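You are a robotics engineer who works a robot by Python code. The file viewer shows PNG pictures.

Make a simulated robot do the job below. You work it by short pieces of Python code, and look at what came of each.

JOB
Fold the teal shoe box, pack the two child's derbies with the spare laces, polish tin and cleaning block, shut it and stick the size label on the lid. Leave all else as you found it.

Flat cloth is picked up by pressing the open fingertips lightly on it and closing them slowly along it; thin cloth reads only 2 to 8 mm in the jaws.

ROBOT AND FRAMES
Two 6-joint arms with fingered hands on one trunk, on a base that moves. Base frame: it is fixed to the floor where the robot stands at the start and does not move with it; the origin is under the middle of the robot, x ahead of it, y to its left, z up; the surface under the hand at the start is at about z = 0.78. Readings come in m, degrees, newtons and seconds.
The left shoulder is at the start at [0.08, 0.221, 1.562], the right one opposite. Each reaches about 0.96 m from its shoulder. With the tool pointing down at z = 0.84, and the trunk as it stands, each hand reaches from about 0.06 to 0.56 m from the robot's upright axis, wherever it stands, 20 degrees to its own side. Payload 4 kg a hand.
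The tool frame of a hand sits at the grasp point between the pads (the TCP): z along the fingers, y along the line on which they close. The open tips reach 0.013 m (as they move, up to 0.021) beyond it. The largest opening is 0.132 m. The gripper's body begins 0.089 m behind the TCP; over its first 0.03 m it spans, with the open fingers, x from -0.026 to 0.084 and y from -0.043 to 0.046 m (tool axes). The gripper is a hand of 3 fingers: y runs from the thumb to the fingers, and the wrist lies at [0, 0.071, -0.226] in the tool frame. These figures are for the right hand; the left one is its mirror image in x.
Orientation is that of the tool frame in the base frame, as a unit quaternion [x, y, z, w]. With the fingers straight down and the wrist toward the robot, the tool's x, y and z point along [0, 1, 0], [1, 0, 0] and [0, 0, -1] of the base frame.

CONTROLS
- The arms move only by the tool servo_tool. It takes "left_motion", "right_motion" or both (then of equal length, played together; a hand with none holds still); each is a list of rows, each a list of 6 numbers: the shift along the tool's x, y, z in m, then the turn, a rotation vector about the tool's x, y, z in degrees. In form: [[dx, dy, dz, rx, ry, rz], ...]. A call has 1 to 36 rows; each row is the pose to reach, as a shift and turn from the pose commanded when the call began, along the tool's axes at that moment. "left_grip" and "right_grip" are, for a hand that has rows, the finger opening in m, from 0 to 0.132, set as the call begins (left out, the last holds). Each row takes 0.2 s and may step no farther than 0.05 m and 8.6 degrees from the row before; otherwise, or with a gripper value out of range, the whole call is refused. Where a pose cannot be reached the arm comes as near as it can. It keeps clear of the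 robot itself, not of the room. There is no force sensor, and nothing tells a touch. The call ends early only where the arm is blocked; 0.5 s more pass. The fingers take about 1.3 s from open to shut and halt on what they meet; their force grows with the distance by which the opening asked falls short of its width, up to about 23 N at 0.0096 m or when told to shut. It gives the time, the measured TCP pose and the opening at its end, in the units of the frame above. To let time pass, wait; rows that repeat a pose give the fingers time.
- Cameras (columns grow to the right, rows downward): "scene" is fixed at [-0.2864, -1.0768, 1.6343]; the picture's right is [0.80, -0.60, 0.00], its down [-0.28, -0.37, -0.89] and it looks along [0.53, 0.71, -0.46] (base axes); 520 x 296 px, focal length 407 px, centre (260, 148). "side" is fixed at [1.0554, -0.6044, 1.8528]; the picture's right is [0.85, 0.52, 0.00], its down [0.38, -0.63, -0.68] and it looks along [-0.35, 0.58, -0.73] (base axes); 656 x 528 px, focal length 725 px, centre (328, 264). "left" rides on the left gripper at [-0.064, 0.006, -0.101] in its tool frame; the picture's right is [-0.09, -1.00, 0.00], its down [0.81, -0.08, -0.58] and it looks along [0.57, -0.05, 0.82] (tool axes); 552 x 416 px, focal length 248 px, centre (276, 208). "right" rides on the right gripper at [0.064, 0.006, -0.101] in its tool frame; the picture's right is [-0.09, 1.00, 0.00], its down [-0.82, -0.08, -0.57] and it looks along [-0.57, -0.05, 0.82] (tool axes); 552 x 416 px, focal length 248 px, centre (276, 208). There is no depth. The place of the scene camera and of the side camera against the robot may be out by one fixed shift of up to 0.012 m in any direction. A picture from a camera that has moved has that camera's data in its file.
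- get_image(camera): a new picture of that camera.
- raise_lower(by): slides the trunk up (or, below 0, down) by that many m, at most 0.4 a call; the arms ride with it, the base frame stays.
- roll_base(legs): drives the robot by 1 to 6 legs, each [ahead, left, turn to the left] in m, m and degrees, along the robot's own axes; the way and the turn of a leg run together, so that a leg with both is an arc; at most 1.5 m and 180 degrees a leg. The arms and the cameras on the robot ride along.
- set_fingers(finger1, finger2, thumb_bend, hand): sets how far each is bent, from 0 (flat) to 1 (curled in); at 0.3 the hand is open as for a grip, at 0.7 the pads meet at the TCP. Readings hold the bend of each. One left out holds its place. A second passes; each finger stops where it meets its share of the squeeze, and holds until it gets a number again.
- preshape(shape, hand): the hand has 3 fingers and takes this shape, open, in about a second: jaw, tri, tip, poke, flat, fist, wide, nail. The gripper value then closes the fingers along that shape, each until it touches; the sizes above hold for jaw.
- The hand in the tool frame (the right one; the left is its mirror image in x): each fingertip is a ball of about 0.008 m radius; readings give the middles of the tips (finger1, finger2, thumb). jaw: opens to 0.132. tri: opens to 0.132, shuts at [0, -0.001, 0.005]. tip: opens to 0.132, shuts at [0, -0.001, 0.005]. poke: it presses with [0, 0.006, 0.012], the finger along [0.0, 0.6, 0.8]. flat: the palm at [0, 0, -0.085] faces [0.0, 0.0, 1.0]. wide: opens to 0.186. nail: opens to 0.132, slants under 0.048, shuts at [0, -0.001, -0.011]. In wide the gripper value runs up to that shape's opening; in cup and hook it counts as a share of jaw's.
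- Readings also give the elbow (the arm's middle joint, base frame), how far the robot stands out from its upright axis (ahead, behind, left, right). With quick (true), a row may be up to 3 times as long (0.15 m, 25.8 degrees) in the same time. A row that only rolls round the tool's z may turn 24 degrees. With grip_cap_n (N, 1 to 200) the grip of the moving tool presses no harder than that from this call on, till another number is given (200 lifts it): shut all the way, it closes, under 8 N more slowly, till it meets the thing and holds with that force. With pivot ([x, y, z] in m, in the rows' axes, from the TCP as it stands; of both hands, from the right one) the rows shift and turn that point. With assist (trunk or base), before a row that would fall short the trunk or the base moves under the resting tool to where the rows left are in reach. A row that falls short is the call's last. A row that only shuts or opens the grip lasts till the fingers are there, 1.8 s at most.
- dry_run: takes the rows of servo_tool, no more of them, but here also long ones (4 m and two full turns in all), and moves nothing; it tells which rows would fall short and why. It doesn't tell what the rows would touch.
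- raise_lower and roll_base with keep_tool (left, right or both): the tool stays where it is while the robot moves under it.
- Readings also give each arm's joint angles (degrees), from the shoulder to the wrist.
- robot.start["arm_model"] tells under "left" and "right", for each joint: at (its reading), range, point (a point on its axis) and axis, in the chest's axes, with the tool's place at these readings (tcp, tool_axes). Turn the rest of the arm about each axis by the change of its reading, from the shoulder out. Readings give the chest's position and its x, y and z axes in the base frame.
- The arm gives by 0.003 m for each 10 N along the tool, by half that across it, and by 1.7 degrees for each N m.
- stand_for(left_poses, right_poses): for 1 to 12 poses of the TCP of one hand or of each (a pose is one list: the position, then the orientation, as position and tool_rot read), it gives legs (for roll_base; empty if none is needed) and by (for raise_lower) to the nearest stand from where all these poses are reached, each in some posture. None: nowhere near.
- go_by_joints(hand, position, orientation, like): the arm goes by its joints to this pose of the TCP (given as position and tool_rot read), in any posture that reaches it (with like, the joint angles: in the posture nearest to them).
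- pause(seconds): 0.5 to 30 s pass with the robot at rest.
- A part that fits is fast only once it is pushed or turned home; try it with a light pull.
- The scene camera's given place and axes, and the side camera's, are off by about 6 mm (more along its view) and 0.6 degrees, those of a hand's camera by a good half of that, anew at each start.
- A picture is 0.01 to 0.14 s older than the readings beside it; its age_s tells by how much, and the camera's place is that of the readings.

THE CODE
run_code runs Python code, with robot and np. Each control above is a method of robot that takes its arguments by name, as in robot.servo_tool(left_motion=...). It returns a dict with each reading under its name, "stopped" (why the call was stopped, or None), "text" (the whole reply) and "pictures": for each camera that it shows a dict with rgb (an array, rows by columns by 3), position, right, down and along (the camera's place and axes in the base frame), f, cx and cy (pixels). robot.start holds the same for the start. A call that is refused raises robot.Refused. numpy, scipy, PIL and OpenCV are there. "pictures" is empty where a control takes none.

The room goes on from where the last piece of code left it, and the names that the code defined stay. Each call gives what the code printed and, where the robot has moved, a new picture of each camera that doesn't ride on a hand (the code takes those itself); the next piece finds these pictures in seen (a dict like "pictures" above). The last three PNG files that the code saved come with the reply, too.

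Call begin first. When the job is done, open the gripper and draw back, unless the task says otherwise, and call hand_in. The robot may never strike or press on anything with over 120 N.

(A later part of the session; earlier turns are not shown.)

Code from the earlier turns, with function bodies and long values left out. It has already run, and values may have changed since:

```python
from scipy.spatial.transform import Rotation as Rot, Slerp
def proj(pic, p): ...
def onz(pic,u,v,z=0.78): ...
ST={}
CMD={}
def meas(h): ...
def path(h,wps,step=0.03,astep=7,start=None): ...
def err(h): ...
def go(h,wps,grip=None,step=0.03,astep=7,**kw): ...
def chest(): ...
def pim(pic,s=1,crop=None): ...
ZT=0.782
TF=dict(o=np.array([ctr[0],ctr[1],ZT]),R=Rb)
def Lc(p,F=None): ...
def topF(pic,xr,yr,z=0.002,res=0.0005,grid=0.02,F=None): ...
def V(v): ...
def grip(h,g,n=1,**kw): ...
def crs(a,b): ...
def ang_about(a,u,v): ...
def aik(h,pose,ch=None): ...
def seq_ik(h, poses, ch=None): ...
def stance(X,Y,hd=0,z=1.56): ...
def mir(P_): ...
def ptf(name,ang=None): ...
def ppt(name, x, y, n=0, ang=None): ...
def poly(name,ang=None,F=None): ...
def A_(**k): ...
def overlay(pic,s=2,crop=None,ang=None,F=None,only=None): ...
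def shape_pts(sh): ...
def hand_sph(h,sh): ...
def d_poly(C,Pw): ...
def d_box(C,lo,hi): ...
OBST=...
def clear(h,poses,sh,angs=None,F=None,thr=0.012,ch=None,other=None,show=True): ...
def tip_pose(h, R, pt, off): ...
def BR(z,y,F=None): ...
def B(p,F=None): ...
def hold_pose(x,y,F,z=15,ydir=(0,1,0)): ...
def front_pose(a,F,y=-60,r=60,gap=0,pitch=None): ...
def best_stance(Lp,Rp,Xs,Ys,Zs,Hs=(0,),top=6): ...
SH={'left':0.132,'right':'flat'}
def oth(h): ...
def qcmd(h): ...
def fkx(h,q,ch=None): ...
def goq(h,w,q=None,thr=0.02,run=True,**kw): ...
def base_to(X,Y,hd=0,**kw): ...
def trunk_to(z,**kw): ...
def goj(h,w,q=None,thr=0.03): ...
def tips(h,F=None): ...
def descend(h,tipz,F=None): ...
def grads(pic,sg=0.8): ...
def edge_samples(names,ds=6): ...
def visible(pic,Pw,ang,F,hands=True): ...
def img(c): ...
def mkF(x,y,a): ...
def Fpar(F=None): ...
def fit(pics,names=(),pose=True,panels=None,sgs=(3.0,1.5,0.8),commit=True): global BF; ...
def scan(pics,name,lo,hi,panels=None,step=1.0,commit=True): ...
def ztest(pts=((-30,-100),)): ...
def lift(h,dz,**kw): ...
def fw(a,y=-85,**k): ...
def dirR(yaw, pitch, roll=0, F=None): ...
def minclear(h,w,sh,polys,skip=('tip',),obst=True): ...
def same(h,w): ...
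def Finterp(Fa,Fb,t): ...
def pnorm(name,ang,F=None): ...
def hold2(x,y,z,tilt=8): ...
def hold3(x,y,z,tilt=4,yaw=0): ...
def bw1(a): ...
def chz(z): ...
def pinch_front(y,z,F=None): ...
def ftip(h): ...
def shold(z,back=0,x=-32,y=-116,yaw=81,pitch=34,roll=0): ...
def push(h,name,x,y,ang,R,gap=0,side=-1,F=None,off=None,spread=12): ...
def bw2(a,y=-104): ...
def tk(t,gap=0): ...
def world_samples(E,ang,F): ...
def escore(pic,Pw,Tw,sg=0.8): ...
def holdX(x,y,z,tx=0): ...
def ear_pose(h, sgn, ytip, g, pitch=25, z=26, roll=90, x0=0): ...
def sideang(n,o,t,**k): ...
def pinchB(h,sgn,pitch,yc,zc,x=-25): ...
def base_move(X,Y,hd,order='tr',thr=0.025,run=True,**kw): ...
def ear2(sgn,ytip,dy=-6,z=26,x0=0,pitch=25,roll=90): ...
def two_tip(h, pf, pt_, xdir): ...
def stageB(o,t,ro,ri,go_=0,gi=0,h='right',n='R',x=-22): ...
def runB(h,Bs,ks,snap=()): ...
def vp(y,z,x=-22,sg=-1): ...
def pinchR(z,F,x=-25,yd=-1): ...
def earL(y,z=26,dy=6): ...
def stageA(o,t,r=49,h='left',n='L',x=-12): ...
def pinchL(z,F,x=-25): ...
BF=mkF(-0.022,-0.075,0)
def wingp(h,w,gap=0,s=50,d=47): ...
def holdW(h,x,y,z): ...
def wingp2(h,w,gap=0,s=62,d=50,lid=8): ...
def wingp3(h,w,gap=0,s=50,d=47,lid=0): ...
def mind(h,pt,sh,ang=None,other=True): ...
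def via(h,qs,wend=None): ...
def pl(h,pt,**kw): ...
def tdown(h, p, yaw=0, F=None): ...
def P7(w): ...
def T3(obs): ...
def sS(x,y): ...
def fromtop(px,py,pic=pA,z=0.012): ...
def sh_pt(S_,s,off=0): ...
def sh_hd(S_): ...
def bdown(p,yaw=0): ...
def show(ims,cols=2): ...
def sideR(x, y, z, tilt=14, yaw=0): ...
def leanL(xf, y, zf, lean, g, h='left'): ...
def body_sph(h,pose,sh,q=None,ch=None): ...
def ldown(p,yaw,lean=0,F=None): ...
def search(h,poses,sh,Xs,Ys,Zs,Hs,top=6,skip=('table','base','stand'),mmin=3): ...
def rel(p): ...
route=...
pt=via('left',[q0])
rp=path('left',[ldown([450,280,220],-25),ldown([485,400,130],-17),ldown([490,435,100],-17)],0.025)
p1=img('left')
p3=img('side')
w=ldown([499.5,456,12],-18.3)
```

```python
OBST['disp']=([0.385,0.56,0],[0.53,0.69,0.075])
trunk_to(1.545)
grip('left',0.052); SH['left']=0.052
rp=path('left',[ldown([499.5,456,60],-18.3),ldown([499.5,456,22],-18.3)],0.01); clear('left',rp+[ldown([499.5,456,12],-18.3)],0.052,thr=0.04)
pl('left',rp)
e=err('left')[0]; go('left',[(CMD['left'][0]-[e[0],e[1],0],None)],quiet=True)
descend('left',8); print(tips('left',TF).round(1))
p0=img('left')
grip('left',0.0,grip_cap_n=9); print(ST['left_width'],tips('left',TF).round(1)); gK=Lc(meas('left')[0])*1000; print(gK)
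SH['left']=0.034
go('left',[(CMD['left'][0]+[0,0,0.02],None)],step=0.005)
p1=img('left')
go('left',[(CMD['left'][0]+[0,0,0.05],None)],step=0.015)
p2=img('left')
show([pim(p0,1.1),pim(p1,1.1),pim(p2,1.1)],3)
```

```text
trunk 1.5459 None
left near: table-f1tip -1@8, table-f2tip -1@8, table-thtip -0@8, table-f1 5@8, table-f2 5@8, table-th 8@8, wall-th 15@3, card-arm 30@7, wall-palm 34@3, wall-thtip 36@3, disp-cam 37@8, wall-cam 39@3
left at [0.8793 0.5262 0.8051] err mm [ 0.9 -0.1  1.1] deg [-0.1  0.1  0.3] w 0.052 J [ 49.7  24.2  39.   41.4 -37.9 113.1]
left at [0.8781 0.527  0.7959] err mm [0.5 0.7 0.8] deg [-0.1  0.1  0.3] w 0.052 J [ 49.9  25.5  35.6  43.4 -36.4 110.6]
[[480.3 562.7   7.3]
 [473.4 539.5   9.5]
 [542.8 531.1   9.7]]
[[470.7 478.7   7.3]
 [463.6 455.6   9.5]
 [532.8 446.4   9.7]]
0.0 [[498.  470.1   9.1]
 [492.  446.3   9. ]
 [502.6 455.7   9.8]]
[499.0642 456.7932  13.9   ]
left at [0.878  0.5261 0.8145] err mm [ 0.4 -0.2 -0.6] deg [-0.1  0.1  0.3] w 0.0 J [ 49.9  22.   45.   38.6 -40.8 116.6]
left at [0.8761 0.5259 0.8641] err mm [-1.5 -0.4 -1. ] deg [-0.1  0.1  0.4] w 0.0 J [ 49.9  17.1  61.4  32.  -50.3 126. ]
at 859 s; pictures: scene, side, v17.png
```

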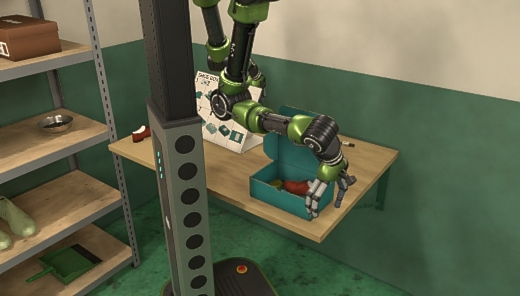

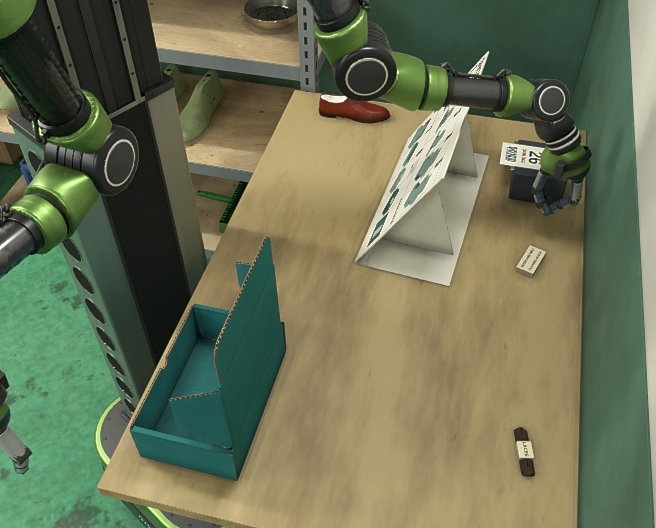

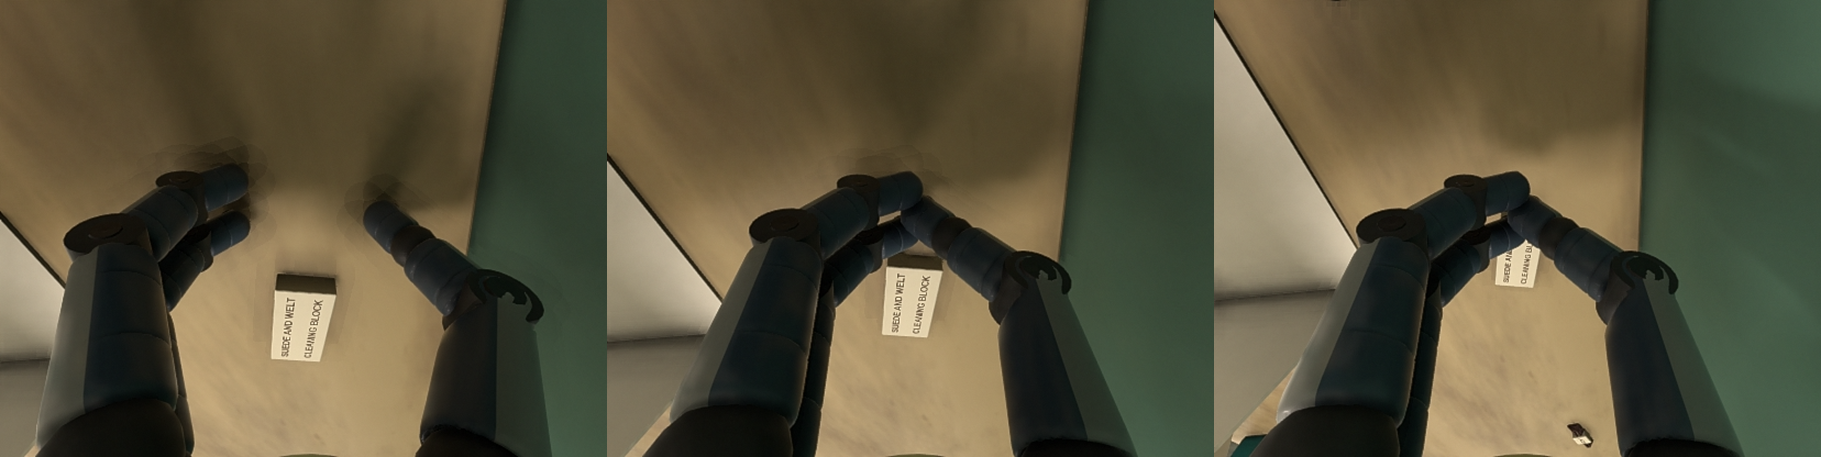

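```python
grip('left',0.06,n=2); SH['left']=0.06
go('left',[ldown([470,360,95],-18.3)],step=0.02); robot.pause(seconds=0.6)
p1=img('left'); p3=img('side')
show([topF(p1,(0.40,0.56),(0.29,0.45),z=0.014,res=0.00025,grid=0.01,F=TF),topF(p0,(0.40,0.56),(0.29,0.45),z=0.014,res=0.00025,grid=0.01,F=TF)])
```

```text
left at [0.8779 0.4256 0.8773] err mm [-0.5 -0.2  0.3] deg [0.  0.  0.4] w 0.0595 J [ 38.9   7.   77.   23.4 -50.  141.9]
at 864 s; pictures: scene, side, v18.png
```

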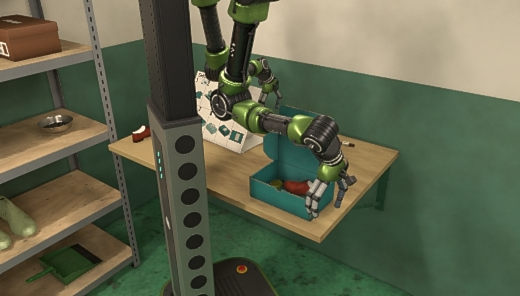

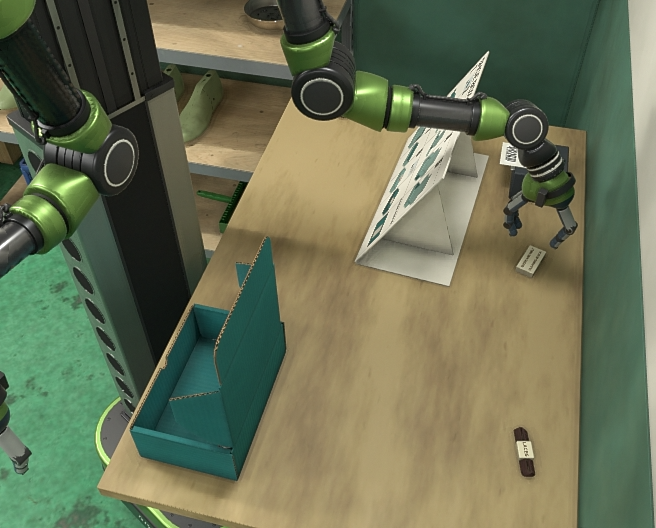

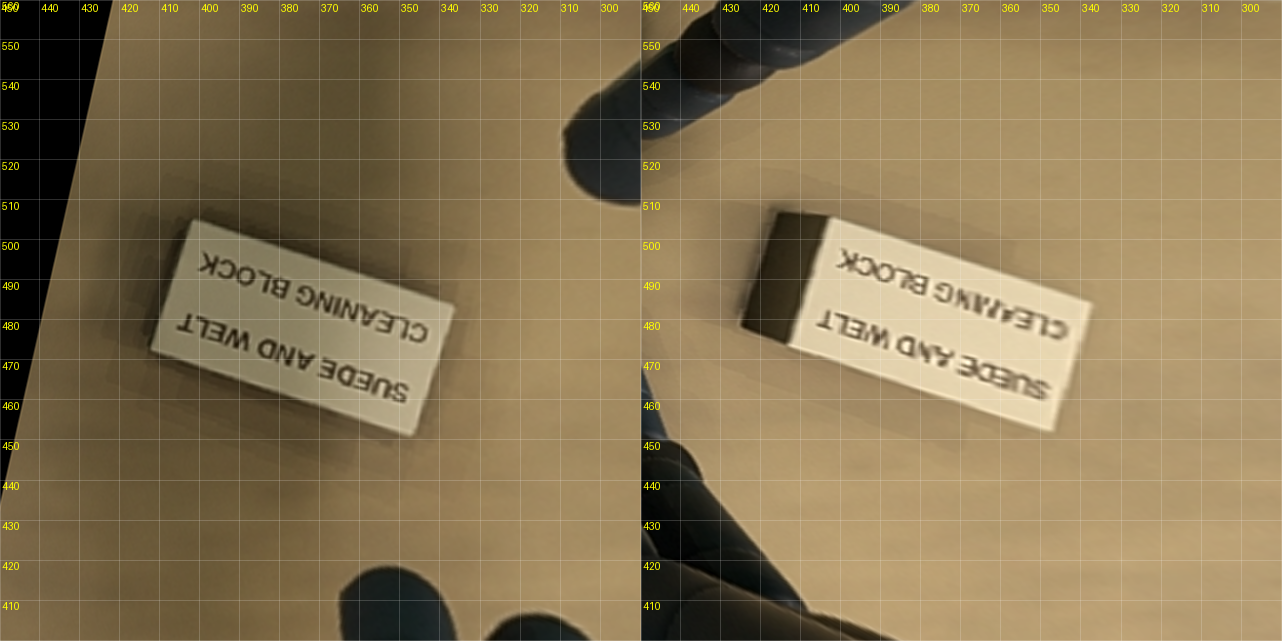

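```python
w=ldown([478,374.5,12],-18.3)
for z in (1.545,1.56,1.575):
    ch=stance(*Lc(chest()[0])[:2],-28.5,z); print(z,[a.round() for a in aik('left',w,ch)][-1:]); clear('left',[w],0.052,thr=0.06,ch=ch)
```

```text
1.545 [array([ 41.,  16.,  49.,  35., -35., 126.])]
left near: table-f1tip -1@0, table-f2tip -1@0, table-thtip -0@0, card-arm 3@0, table-f1 5@0, table-f2 5@0, table-th 8@0, wall-th 36@0, wall-palm 56@0, card-wrist 57@0, wall-thtip 58@0
1.56 [array([ 41.,  18.,  43.,  39., -32., 121.])]
left near: table-f1tip -1@0, table-f2tip -1@0, table-thtip -0@0, table-f1 5@0, table-f2 5@0, table-th 8@0, card-arm 11@0, wall-th 36@0, wall-palm 56@0, card-wrist 57@0, wall-thtip 58@0
1.575 [array([ 41.,  21.,  35.,  45., -28., 114.])]
left near: table-f1tip -1@0, table-f2tip -1@0, table-thtip -0@0, table-f1 5@0, table-f2 5@0, table-th 8@0, card-arm 19@0, wall-th 36@0, wall-palm 56@0, card-wrist 57@0, wall-thtip 58@0
at 864 s; pictures: none, as the robot has not moved
```

```python
ps=[ldown([478,374.5,z],-18.3) for z in (12,80)]
o=search('left',ps,0.052,(-0.19,-0.22),(-0.04,0.02,0.08,0.15),(1.53,1.555,1.58),(-28,-20),top=8)
print(Lc(meas('right')[0]),Lc(ST['right_elbow']))
```

```text
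25.2 16.5 25 ('card', 'arm') -0.19 0.15 1.58 -28 [40.0, 24.0, 28.0, 49.0, -25.0, 110.0]
24.3 12.6 24 ('card', 'arm') -0.19 0.08 1.555 -20 [37.0, 30.0, 25.0, -131.0, 29.0, -74.0]
20.8 10.3 21 ('card', 'arm') -0.22 0.08 1.53 -20 [36.0, 34.0, 22.0, -134.0, 30.0, -70.0]
19.1 17.0 19 ('card', 'arm') -0.22 0.15 1.555 -28 [39.0, 27.0, 29.0, 44.0, -27.0, 116.0]
18.4 17.8 18 ('card', 'arm') -0.19 0.02 1.53 -20 [43.0, 30.0, 30.0, 45.0, -37.0, 106.0]
18.1 23.1 18 ('card', 'arm') -0.19 0.08 1.555 -28 [48.0, 24.0, 35.0, 45.0, -34.0, 109.0]
13.9 19.5 14 ('card', 'arm') -0.19 0.15 1.555 -20 [28.0, 24.0, 35.0, 39.0, -28.0, 124.0]
13.8 25.0 14 ('card', 'arm') -0.19 0.02 1.53 -28 [55.0, 26.0, 37.0, 44.0, -41.0, 106.0]
[-0.2295 -0.3171  0.1767] [-0.2036  0.0421  0.4049]
at 864 s; pictures: none, as the robot has not moved
```

```python
trunk_to(1.58)
grip('left',0.054); SH['left']=0.054
rp=path('left',[ldown([478,374.5,60],-18.3),ldown([478,374.5,22],-18.3)],0.01); clear('left',rp+[w],0.054,thr=0.04)
pl('left',rp)
e=err('left')[0]; go('left',[(CMD['left'][0]-[e[0],e[1],0],None)],quiet=True)
descend('left',8); print(tips('left',TF).round(1),ST['chest position'])
p0=img('left'); show([pim(p0,1.4)])
```

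```text
trunk 1.5794 None
left near: table-f1tip -1@12, table-f2tip -1@12, table-thtip -0@12, table-f1 5@12, table-f2 5@12, table-th 8@12, card-arm 23@12, wall-th 35@7
left at [0.8813 0.4424 0.8053] err mm [-0.5  0.4  1.3] deg [ 0.3 -0.  -0.1] w 0.0534 J [ 40.8  18.4  41.5  40.4 -30.1 119. ]
left at [0.8818 0.4417 0.7949] err mm [-0.5  0.   1.8] deg [ 0.2 -0.  -0.1] w 0.0537 J [ 40.6  20.9  35.2  44.8 -27.4 114.1]
[[459.7 480.8   8.5]
 [451.9 457.6   7.4]
 [522.7 446.8   9.1]]
[[449.1 397.1   8.5]
 [441.  374.    7.4]
 [511.6 362.3   9.1]] [0.3131, 0.0307, 1.5795]
at 871 s; pictures: scene, side, v19.png
```

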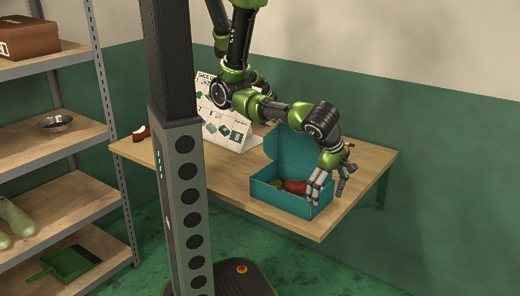

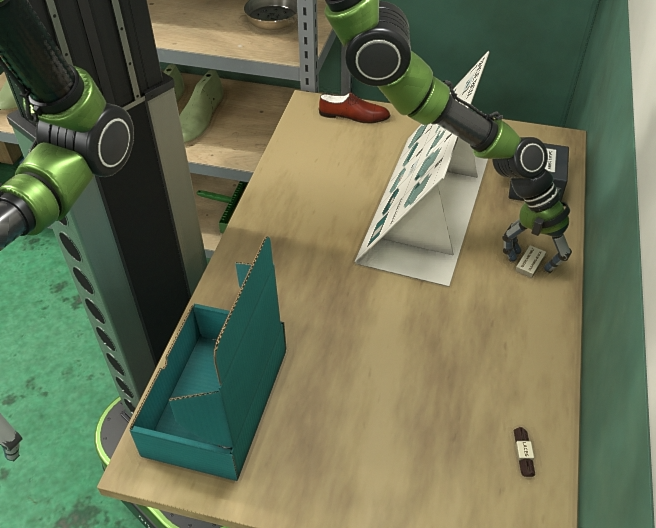

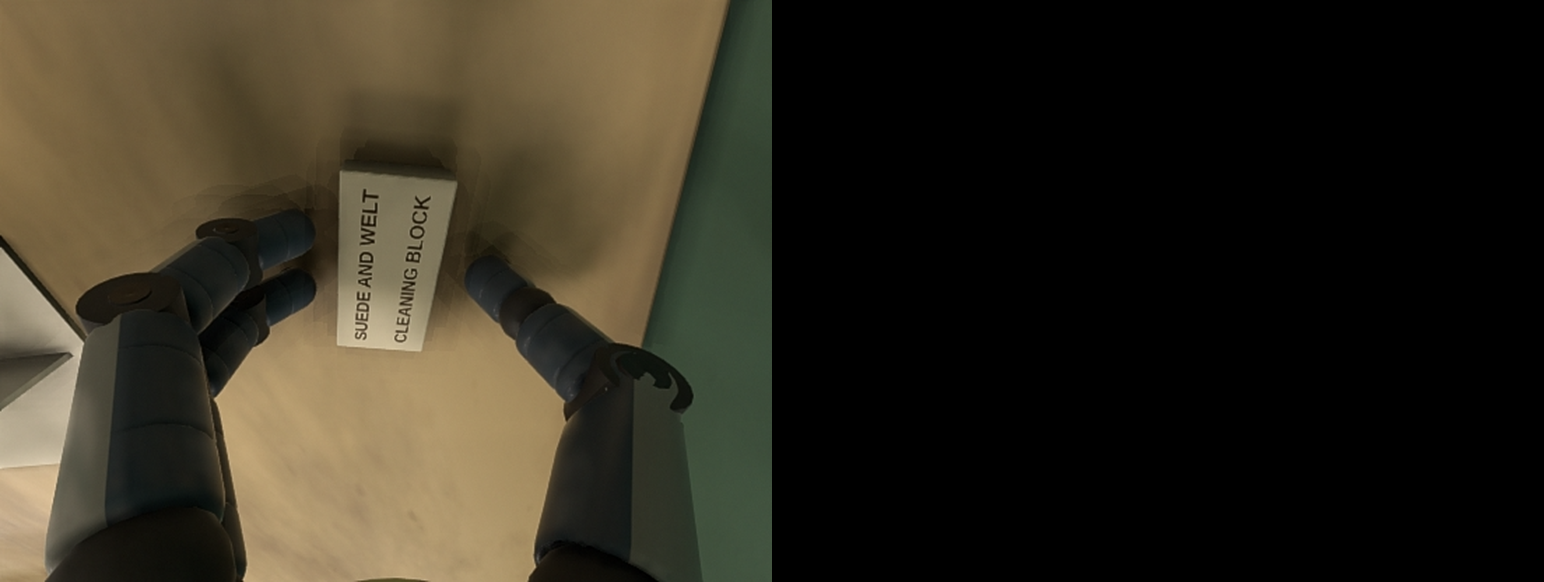

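```python
grip('left',0.0,grip_cap_n=9); print(ST['left_width'],tips('left',TF).round(1)); gK=Lc(meas('left')[0])*1000; print(gK)
assert ST['left_width']>0.025
SH['left']=0.034
go('left',[(CMD['left'][0]+[0,0,0.02],None)],step=0.005)
p1=img('left')
go('left',[(CMD['left'][0]+[0,0,0.09],None)],step=0.015)
p2=img('left')
show([pim(p1,1.2),pim(p2,1.2)])
ps=[bdown([-60,-40,170],-90),bdown([-28,-50,100],-90),bdown([-28,-55,16],-90)]
o=best_stance(ps,None,(-0.54,-0.48,-0.42),(-0.35,-0.28,-0.2,-0.12),(1.55,1.58),top=5)
```

```text
0.0364 [[459.1 392.7   7.2]
 [449.6 371.4   8.1]
 [504.2 365.4   9.9]]
[478.5157 374.3975  13.    ]
left at [0.8823 0.44   0.8132] err mm [ 0.  -1.7  0.1] deg [ 0.3 -0.  -0.1] w 0.032 J [ 40.6  17.1  45.1  37.8 -31.8 122.1]
left at [0.882  0.4418 0.9028] err mm [-0.3  0.1 -0.3] deg [ 0.3 -0.  -0.1] w 0.032 J [ 40.6   9.4  72.4  25.6 -48.6 137.9]
[37.8  37.8  99.   -0.48 -0.12  1.58  0.  ]
[34.2  34.2  99.   -0.48 -0.12  1.55  0.  ]
[33.8  33.8  99.   -0.42 -0.12  1.58  0.  ]
[32.3  32.3  99.   -0.54 -0.12  1.55  0.  ]
[30.3  30.3  99.   -0.48 -0.2   1.58  0.  ]
at 875 s; pictures: scene, side, v20.png
```

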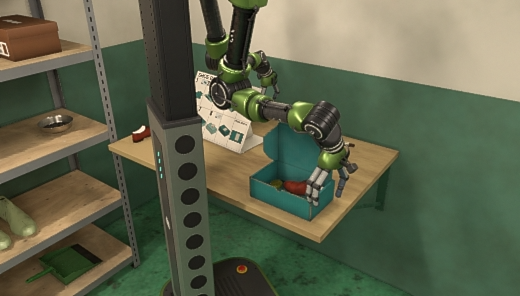

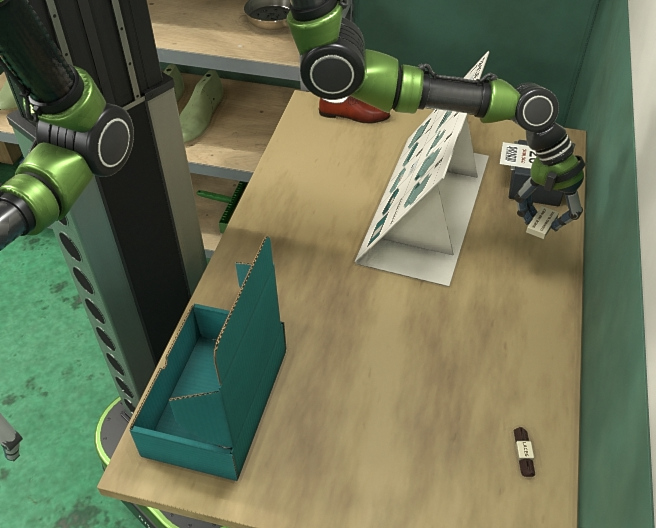

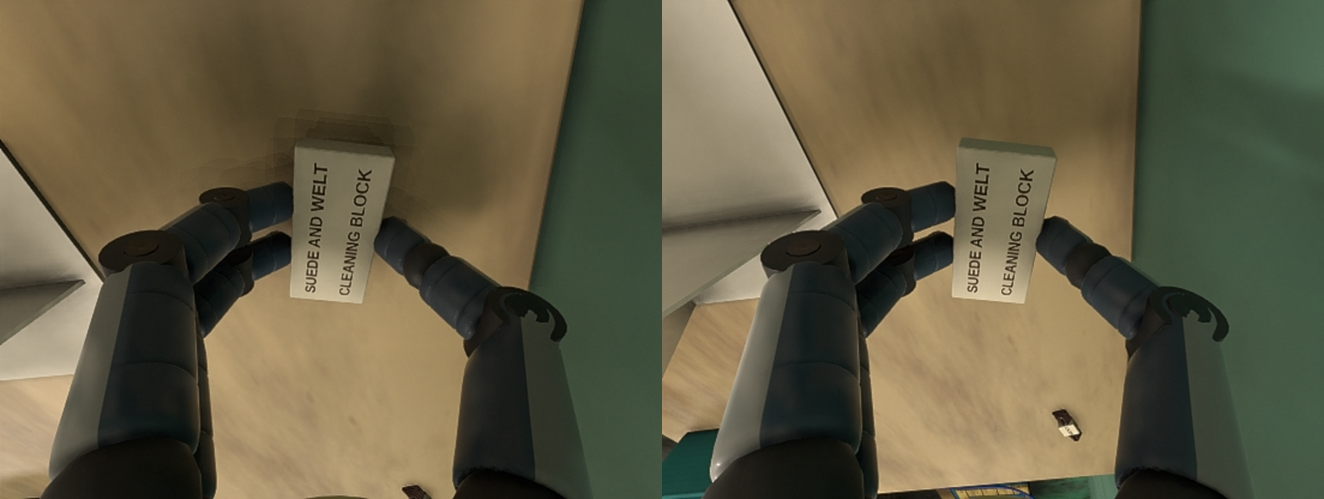

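```python
rp=path('left',[ldown([450,280,220],-28),ldown([380,200,320],-45)],0.025); print(mind('left',rp,0.034)); pl('left',rp)
assert base_move(-0.52,0.15,0,'tr')
print(Lc(meas('left')[0]))
rp=path('left',[ldown([-125,370,220],-70)],0.025); print(mind('left',rp,0.034)); pl('left',rp)
assert base_move(-0.50,-0.10,0)
print(Lc(meas('left')[0],BF),ST['left_width'])
p3=img('side'); fit([p3],('lid',),sgs=(1.5,0.8))
def leanY(x,yf,zf,lean,g,h='left'):
    t=np.radians(lean); R=BR([0,-np.sin(t),-np.cos(t)],[0,np.cos(t),-np.sin(t)])
    return tip_pose(h,R,B([x,yf,zf]),np.array([0,g/2+0.0075,0.005]))
ps=[bdown([-90,60,190],-90),bdown([-40,-40,140],-90),bdown([-28,-48,100],-90),bdown([-28,-52,22],-90)]
rp=path('left',ps,0.015); print(seq_ik('left',rp)[0]); clear('left',rp,0.034,thr=0.015)
clear('left',path('left',[leanY(-28,-25,12,20,0.046),leanY(-28,-42,12,20,0.046)],0.005,start=bdown([-28,-52,16],-90)),0.046)
clear('left',[leanY(-28,-62,12,22,0.02)],0.02)
```

```text
(np.float64(0.04689768373494014), ('wall', 'th'))
left at [0.8399 0.2458 1.1006] err mm [ 0.7 -0.7 -1.4] deg [ 0.2 -0.  -0. ] w 0.0319 J [ 19.3  -2.  119.5  22.  -83.7 148.4]
base [-0.5065  0.1496  0.7973] [0.009, -0.0646, 17.4]
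[-0.0365  0.4697  0.3192]
(0.1, None)
left at [0.3059 0.2596 1.0024] err mm [-0.7 -1.4  0.4] deg [-0.2  0.2 -0.1] w 0.0312 J [ 12.7 -14.2 114.1  39.9 -93.4 101.7]
base [-0.5024 -0.0985  0.7975] [0.0797, -0.2958, 17.0]
[-0.1053  0.1961  0.2207] 0.0312
pose [-16.9497 -77.858   -0.6715] {'lid': np.float64(1.9)}
22.728950331288274
left near: base-f1tip 7@27, base-f2tip 7@27, base-thtip 8@27, table-f1tip 9@27, table-f2tip 9@27, inR-th 10@27, table-thtip 10@27, lid-cam 12@21, efR-th 13@27, base-f1 13@27, base-f2 13@27, table-f1 15@27, table-f2 15@27
left near: wL-wrist -16@2, base-f1tip 1@0, base-f2tip 1@0, table-f1tip 3@0, table-f2tip 3@0, base-f1 5@2, base-f2 5@2, inR-th 7@6, table-f1 7@2, table-f2 7@2, base-thtip 9@0, efR-th 11@6, table-thtip 11@0
left near: wL-wrist -2@0, base-f1tip 3@0, base-f2tip 3@0, table-f1tip 5@0, table-f2tip 5@0, base-f1 5@0, base-f2 5@0, table-f1 7@0, table-f2 7@0, inR-th 8@0, efR-th 11@0
at 887 s; pictures: scene, side
```

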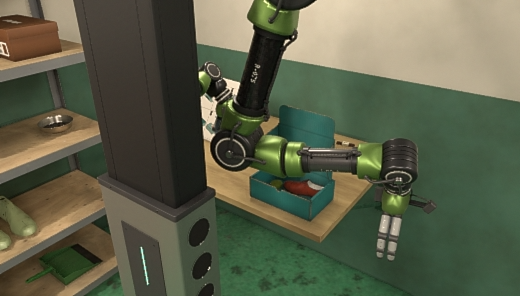

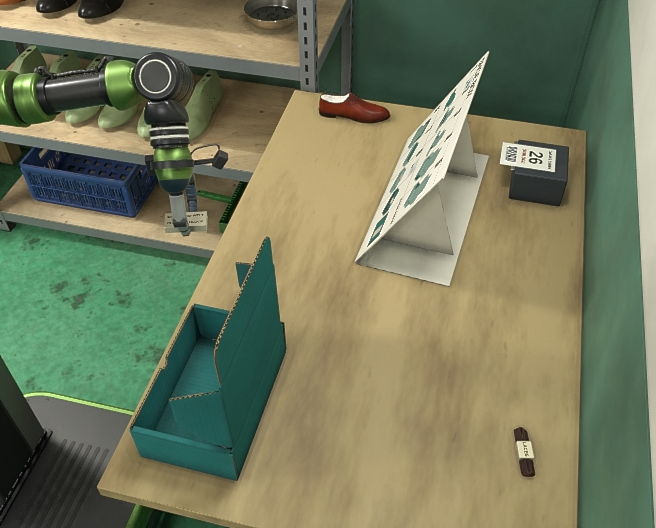

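```python
def leanY(x,yf,zf,lean,g,ft=9,h='left'):
    t=np.radians(lean); R=BR([0,-np.sin(t),-np.cos(t)],[0,np.cos(t),-np.sin(t)])
    R=Rot.from_rotvec(BF['R'].apply([0,-1,0])*np.radians(ft))*R
    return tip_pose(h,R,B([x,yf,zf]),np.array([0,g/2+0.0075,0.005]))
pa=path('left',[leanY(-28,-25,13,8,0.046,6),leanY(-28,-45,13,23,0.046,10)],0.004,start=bdown([-28,-52,16],-90)); clear('left',pa,0.046)
pb=path('left',[leanY(-28,-66,13,24,0.02,10)],0.004,start=pa[-1]); clear('left',pb,0.02); print(seq_ik('left',pa+pb)[0])
pl('left',rp)
p1=img('left'); p3=img('side')
show([overlay(p1,1.5),overlay(p3,2.5,(30,200,350,500))])
```

```text
left near: base-f2tip 1@6, base-f1tip 2@0, table-f2tip 3@6, base-f2 4@6, table-f1tip 4@0, table-f2 6@6, base-thtip 7@0, inR-th 7@0, base-f1 8@6, table-thtip 9@0, table-f1 10@6, efR-th 10@0, inR-thtip 12@6
left near: base-f2tip 2@2, base-f2 3@2, table-f2tip 4@2, table-f2 5@2, base-f1tip 6@2, inR-th 7@2, base-f1 7@2, table-f1tip 8@2, table-f1 9@2, efR-th 10@2
24.252613679704552
left at [ 0.5281 -0.191   0.8043] err mm [-0.8  2.3  0.3] deg [ 0.  -0.1 -0. ] w 0.0312 J [-25.9  15.7  45.4  47.3 -52.4  87.7]
at 893 s; pictures: scene, side, v21.png
```

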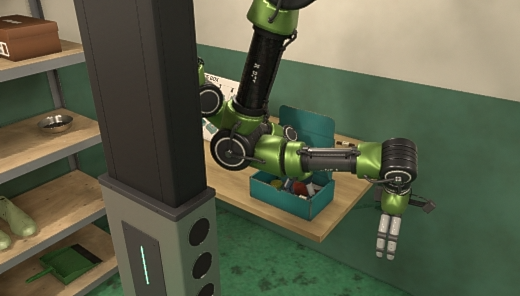

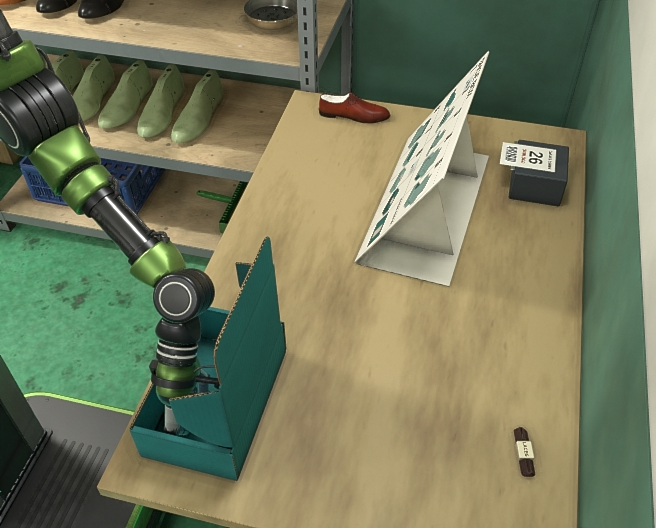

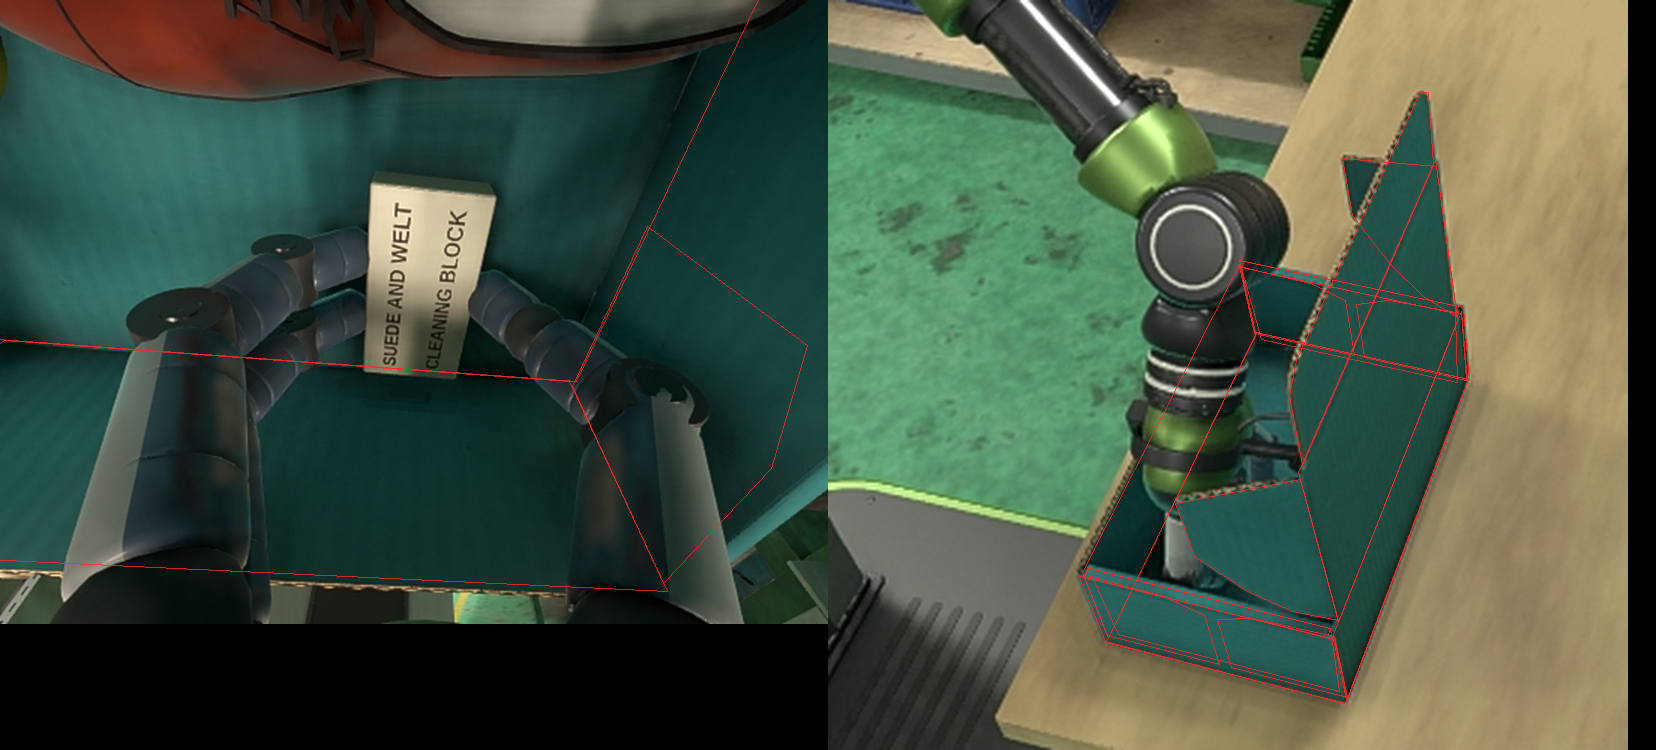

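```python
go('left',[bdown([-28,-53,15.5],-90)],step=0.003); print(tips('left').round(1))
grip('left',0.046,n=2)
pl('left',path('left',[leanY(-28,-25,13,8,0.046,6),leanY(-28,-45,13,23,0.046,10),leanY(-28,-30,13,24,0.046,10)],0.004)); print(tips('left').round(1))
grip('left',0.02,n=2); SH['left']=0.02
pl('left',path('left',[leanY(-28,-41,13,24,0.02,10)],0.004)); print(tips('left').round(1))
p0=img('left')
pl('left',path('left',[leanY(-28,-65,13,24,0.02,10)],0.004)); print(tips('left').round(1))
p1=img('left')
pl('left',path('left',[leanY(-28,-52,20,22,0.02,10),bdown([-34,-45,90],-90),bdown([-45,-25,150],-90)],0.012))
grip('left',0.075,n=2); SH['left']=0.075
p2=img('left'); p3=img('side')
show([pim(p0,1.1),pim(p1,1.1),overlay(p2,1.1)],3); show([topF(p2,(-0.1,0.1),(-0.14,0.14),z=0.017,res=0.0004,F=BF)])
```

```text
left at [ 0.5293 -0.193   0.7972] err mm [ 0.1  1.2 -0.3] deg [ 0.1 -0.2 -0. ] w 0.0312 J [-26.1  16.9  42.2  48.4 -50.9  86. ]
[[-16.5 -28.4   9.8]
 [-39.2 -28.7   9.6]
 [-27.6 -76.2  11.2]]
left at [ 0.5276 -0.1967  0.8114] err mm [ 0.4  1.1 -0.3] deg [-0.4 -0.2  0.1] w 0.0459 J [-16.2  10.4  43.7  79.2 -59.6  50.5]
[[-15.4 -29.3  15. ]
 [-38.6 -29.2  10.3]
 [-31.4 -86.1  38.6]]
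left at [ 0.528  -0.1927  0.8078] err mm [0.2 4.  1.3] deg [-0.4 -0.2  0.1] w 0.0196 J [-15.9  11.4  41.2  79.9 -59.6  48.7]
[[-14.8 -36.3  16.2]
 [-38.  -36.8  11.2]
 [-29.6 -70.1  30.2]]
left at [ 0.5334 -0.218   0.8068] err mm [-1.2  1.7  0.3] deg [-0.3 -0.1  0.1] w 0.0196 J [-19.7  13.1  38.6  82.5 -56.4  48.2]
[[-16.7 -62.1  15.2]
 [-39.9 -62.6  10.2]
 [-31.6 -95.9  29.2]]
left at [ 0.5022 -0.1701  0.9326] err mm [-2.8  2.1  0.6] deg [ 0.  -0.2 -0. ] w 0.0196 J [-23.4   2.1  86.2  38.  -74.2 106.3]
at 907 s; pictures: scene, side, v22.png, v23.png
```

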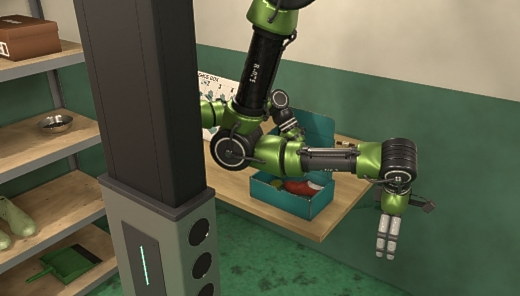

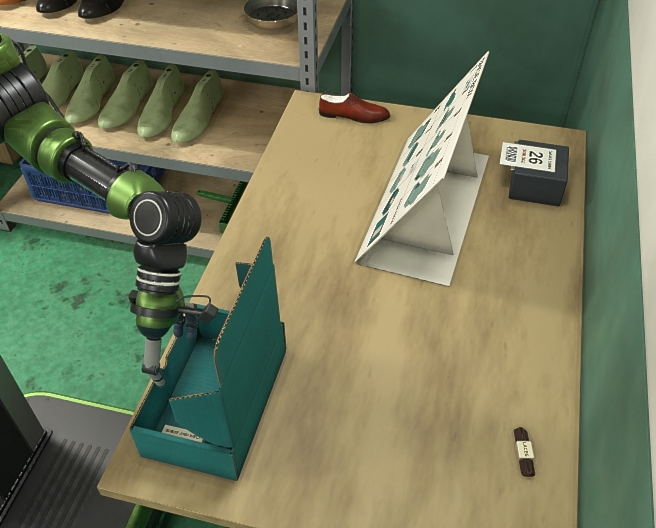

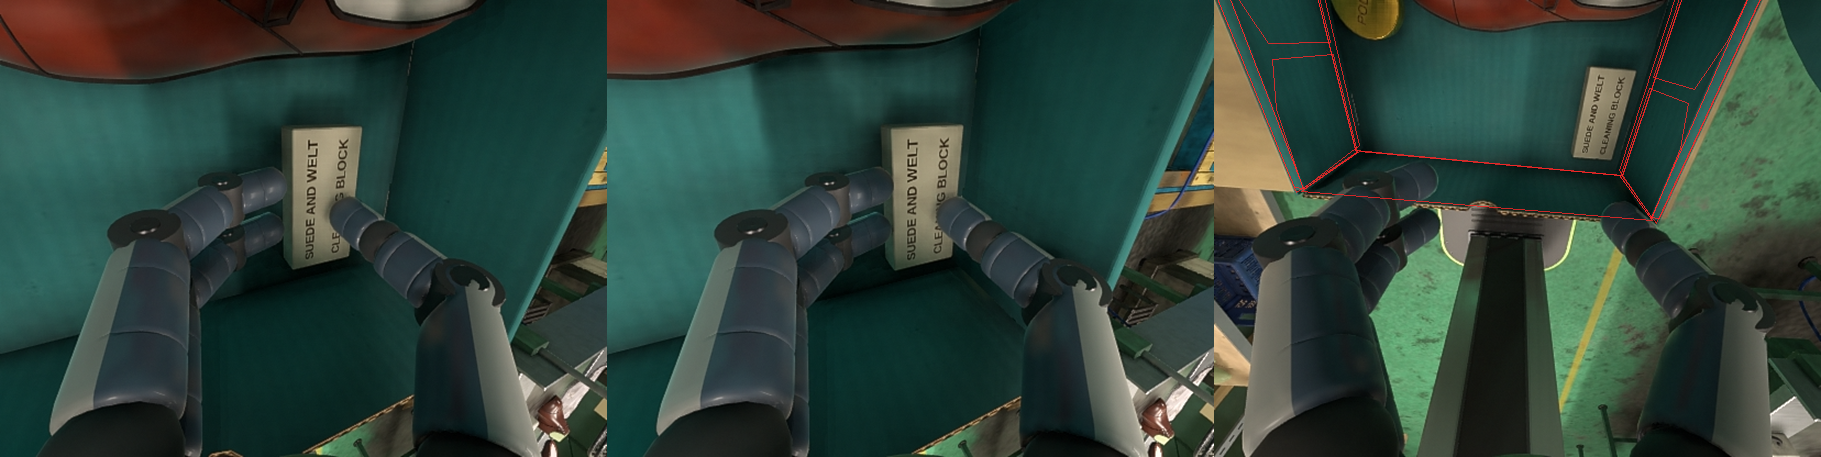

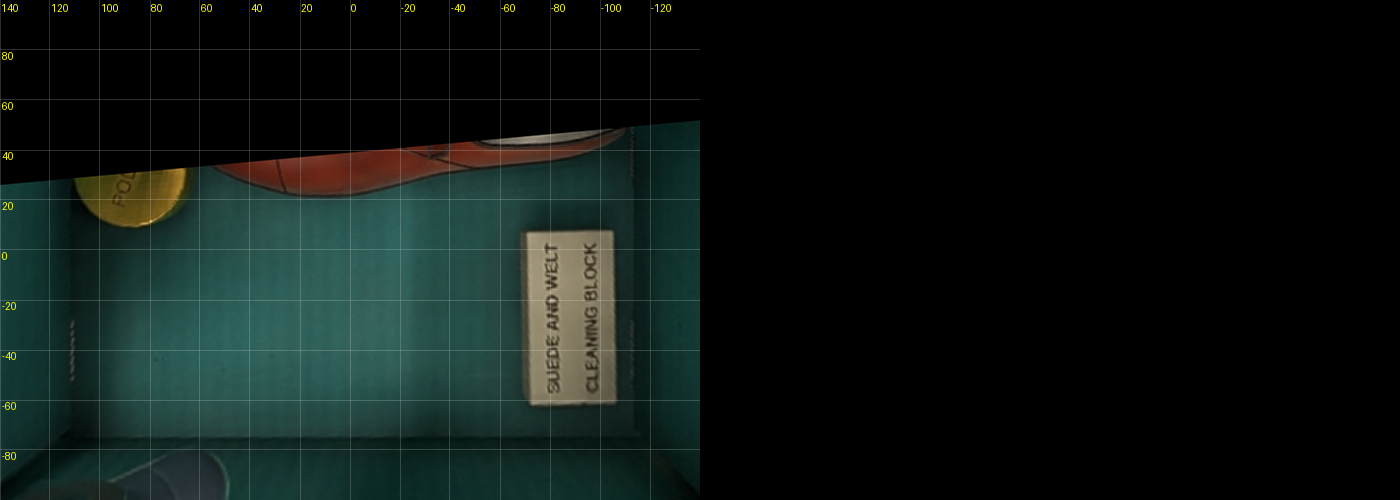

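```python
go('left',[bdown([-95,30,200],-90),bdown([-110,200,260],-80)],step=0.03,grip=0.045); SH['left']=0.045
ps=[ldown([492,-48,z],12) for z in (10,100)]+[ldown([400,130,330],20)]
o=search('left',ps,0.045,(-0.19,-0.23),(-0.02,0.04,0.1),(1.46,1.5,1.54),(-28,),top=8)
show([topF(pic_,(0.42,0.56),(-0.12,0.02),z=0.008,res=0.00025,grid=0.01,F=TF) for pic_ in (p3,)])
```

```text
left at [0.3775 0.0296 1.041 ] err mm [-1.7  4.2 -1. ] deg [-0.2 -0.3 -0.1] w 0.0459 J [  13.9  -12.4  118.8   42.  -105.4   97.1]
36.8 12.3 51 ('tuck', 'arm') -0.19 0.04 1.5 -28 [-2.0, 30.0, 36.0, -41.0, -41.0, -112.0]
36.4 12.1 46 ('tuck', 'arm') -0.19 -0.02 1.54 -28 [4.0, 30.0, 27.0, -46.0, -32.0, -109.0]
29.5 9.8 67 ('tuck', 'arm') -0.19 0.1 1.46 -28 [-8.0, 33.0, 37.0, 141.0, 48.0, 69.0]
28.5 9.5 29 ('tuck', 'arm') -0.19 0.04 1.46 -28 [-2.0, 25.0, 51.0, -34.0, -50.0, -121.0]
28.0 13.7 28 ('tuck', 'arm') -0.23 0.04 1.46 -28 [-0.0, 34.0, 36.0, -37.0, -44.0, -118.0]
19.9 10.3 20 ('tuck', 'arm') -0.23 -0.02 1.5 -28 [5.0, 33.0, 30.0, -40.0, -35.0, -118.0]
13.8 10.2 14 ('tuck', 'arm') -0.19 -0.02 1.5 -28 [4.0, 22.0, 48.0, -35.0, -42.0, -123.0]
-8.3 7.7 -8 ('tuck', 'arm') -0.19 -0.02 1.46 -28 [4.0, 19.0, 60.0, -30.0, -49.0, -130.0]
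at 909 s; pictures: scene, side, v24.png
```

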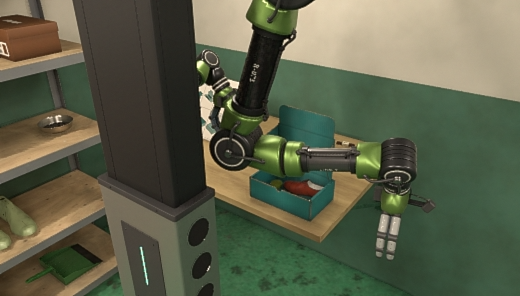

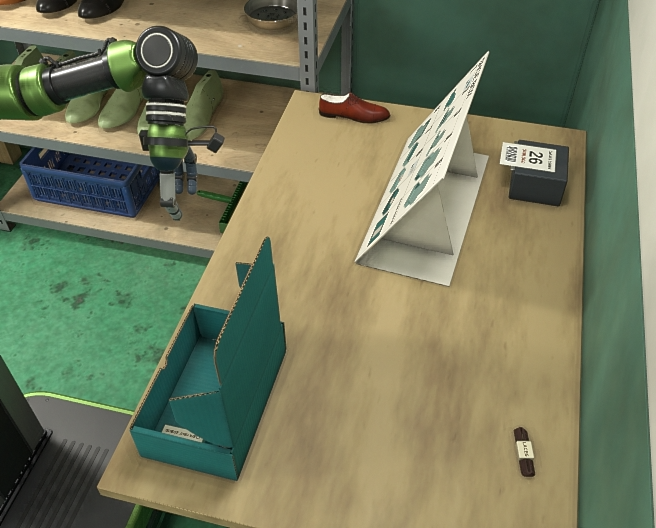

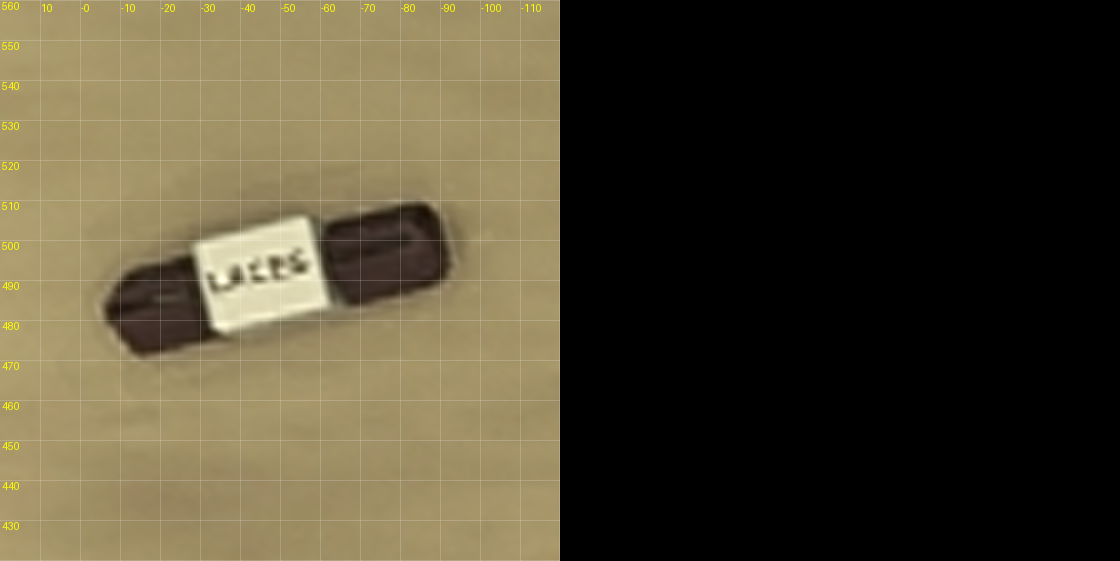

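```python
assert base_move(-0.52,0.04,0)
chT=stance(-0.19,0.04,-28,1.50)
route=[ldown([400,140,300],25),ldown([470,10,170],15),ldown([490,-55,100],12),ldown([492,-48,10],12)]
rp=path('left',route[1:],0.03,start=route[0]); m,qs=seq_ik('left',rp,chT); print(m,qs[0].round(),qs[-1].round())
clear('left',rp,0.045,thr=0.06,ch=chT)
q0=[a for a in aik('left',route[0],chT) if a[4]<0][0]; print(q0)
pt=via('left',[q0]); print(mind('left',pt,0.045),Lc(pt[-1][0]),len(pt))
assert mind('left',pt,0.045)[0]>0.04
for i in range(0,len(pt),14): pl('left',pt[i:i+14],chk=False,quiet=i+14<len(pt))
trunk_to(1.50)
assert base_move(-0.19,0.04,-28,'rt')
rp=path('left',route[1:3],0.025); print(mind('left',rp,0.045)); pl('left',rp); robot.pause(seconds=0.5)
p1=img('left'); p3=img('side'); print(Lc(p1['position']))
show([pim(p1,1.4),topF(p1,(0.42,0.56),(-0.12,0.02),z=0.008,res=0.00025,grid=0.01,F=TF)])
```

```text
base [-0.518   0.0389  0.7975] [0.0272, -0.1652, 17.5]
19.07269355918514 [  12.    5.  118.  -24.  -91. -148.] [  -2.   30.   36.  -41.  -41. -112.]
left near: table-f1tip -3@14, table-f2tip -3@14, table-thtip -2@14, table-f1 3@14, table-f2 3@14, table-th 6@14, wall-th 23@14, wall-palm 41@14, tuck-arm 45@8, wall-thtip 47@14
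[  14.224     5.0688  121.9836  -23.7532  -93.717  -149.9942]
(0.1, None) [-0.0455  0.4061  0.3795] 40
left at [0.3719 0.3193 1.1621] err mm [-0.1  0.4  0.6] deg [ 0.  -0.2  0.1] w 0.0459 J [  14.     4.5  123.2  -24.   -94.1 -149.9]
trunk 1.5006 None
base [-0.1888  0.0321  0.7185] [0.3397, -0.0825, -11.5] None
(np.float64(0.024902714061291582), ('wall', 'th'))
left at [1.0186 0.0336 0.8824] err mm [-0.5 -1.3  0.4] deg [-0.2  0.1  0. ] w 0.0459 J [  -2.1   19.9   67.9  -30.1  -60.  -128.2]
[0.4697 0.0071 0.2025]
at 931 s; pictures: scene, side, v25.png
```

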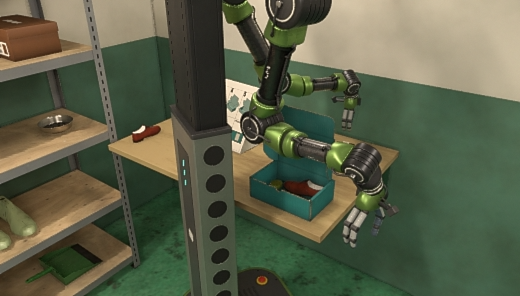

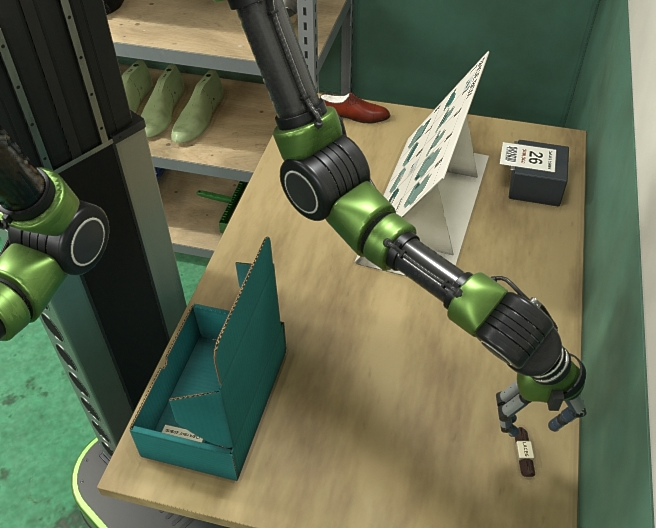

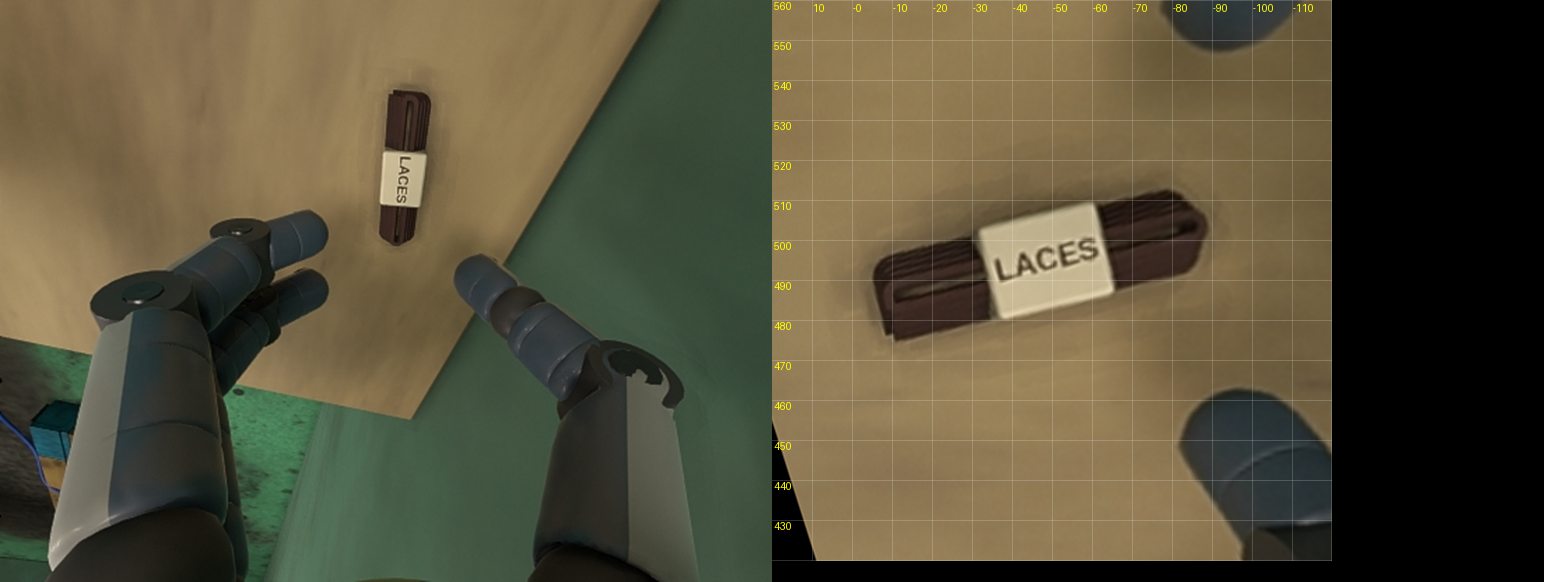

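```python
grip('left',0.038); SH['left']=0.038
rp=path('left',[ldown([494.5,-47.5,60],13),ldown([494.5,-47.5,22],13)],0.01); clear('left',rp,0.038,thr=0.04)
pl('left',rp)
e=err('left')[0]; go('left',[(CMD['left'][0]-[e[0],e[1],0],None)],quiet=True)
descend('left',6.5); print(tips('left',TF).round(1),ST['chest position'])
p0=img('left'); show([pim(p0,1.6),pim(img('side'),5,(460,380,600,500))])
```

```text
left near: table-f1tip 9@8, table-f2tip 9@8, table-thtip 10@8, table-f1 15@8, table-f2 15@8, table-th 18@8, wall-th 23@4, wall-palm 39@4
left at [1.0212 0.0441 0.8043] err mm [-0.   0.7  0.3] deg [ 0.4 -0.1 -0.1] w 0.0373 J [  -1.2   24.9   46.5  -37.3  -46.1 -117.1]
left at [1.0225 0.0419 0.7953] err mm [ 1.3 -0.8  3.1] deg [ 0.4 -0.1 -0.1] w 0.0381 J [  -1.3   26.6   41.8  -39.2  -43.8 -114.4]
[[482.5  39.7   8.5]
 [488.8  16.7   8.4]
 [540.6  41.2  10.1]]
[[465.9 -43.8   8.5]
 [472.  -66.9   8.4]
 [524.1 -43.   10.1]] [0.3451, -0.0807, 1.5008]
at 936 s; pictures: scene, side, v26.png
```

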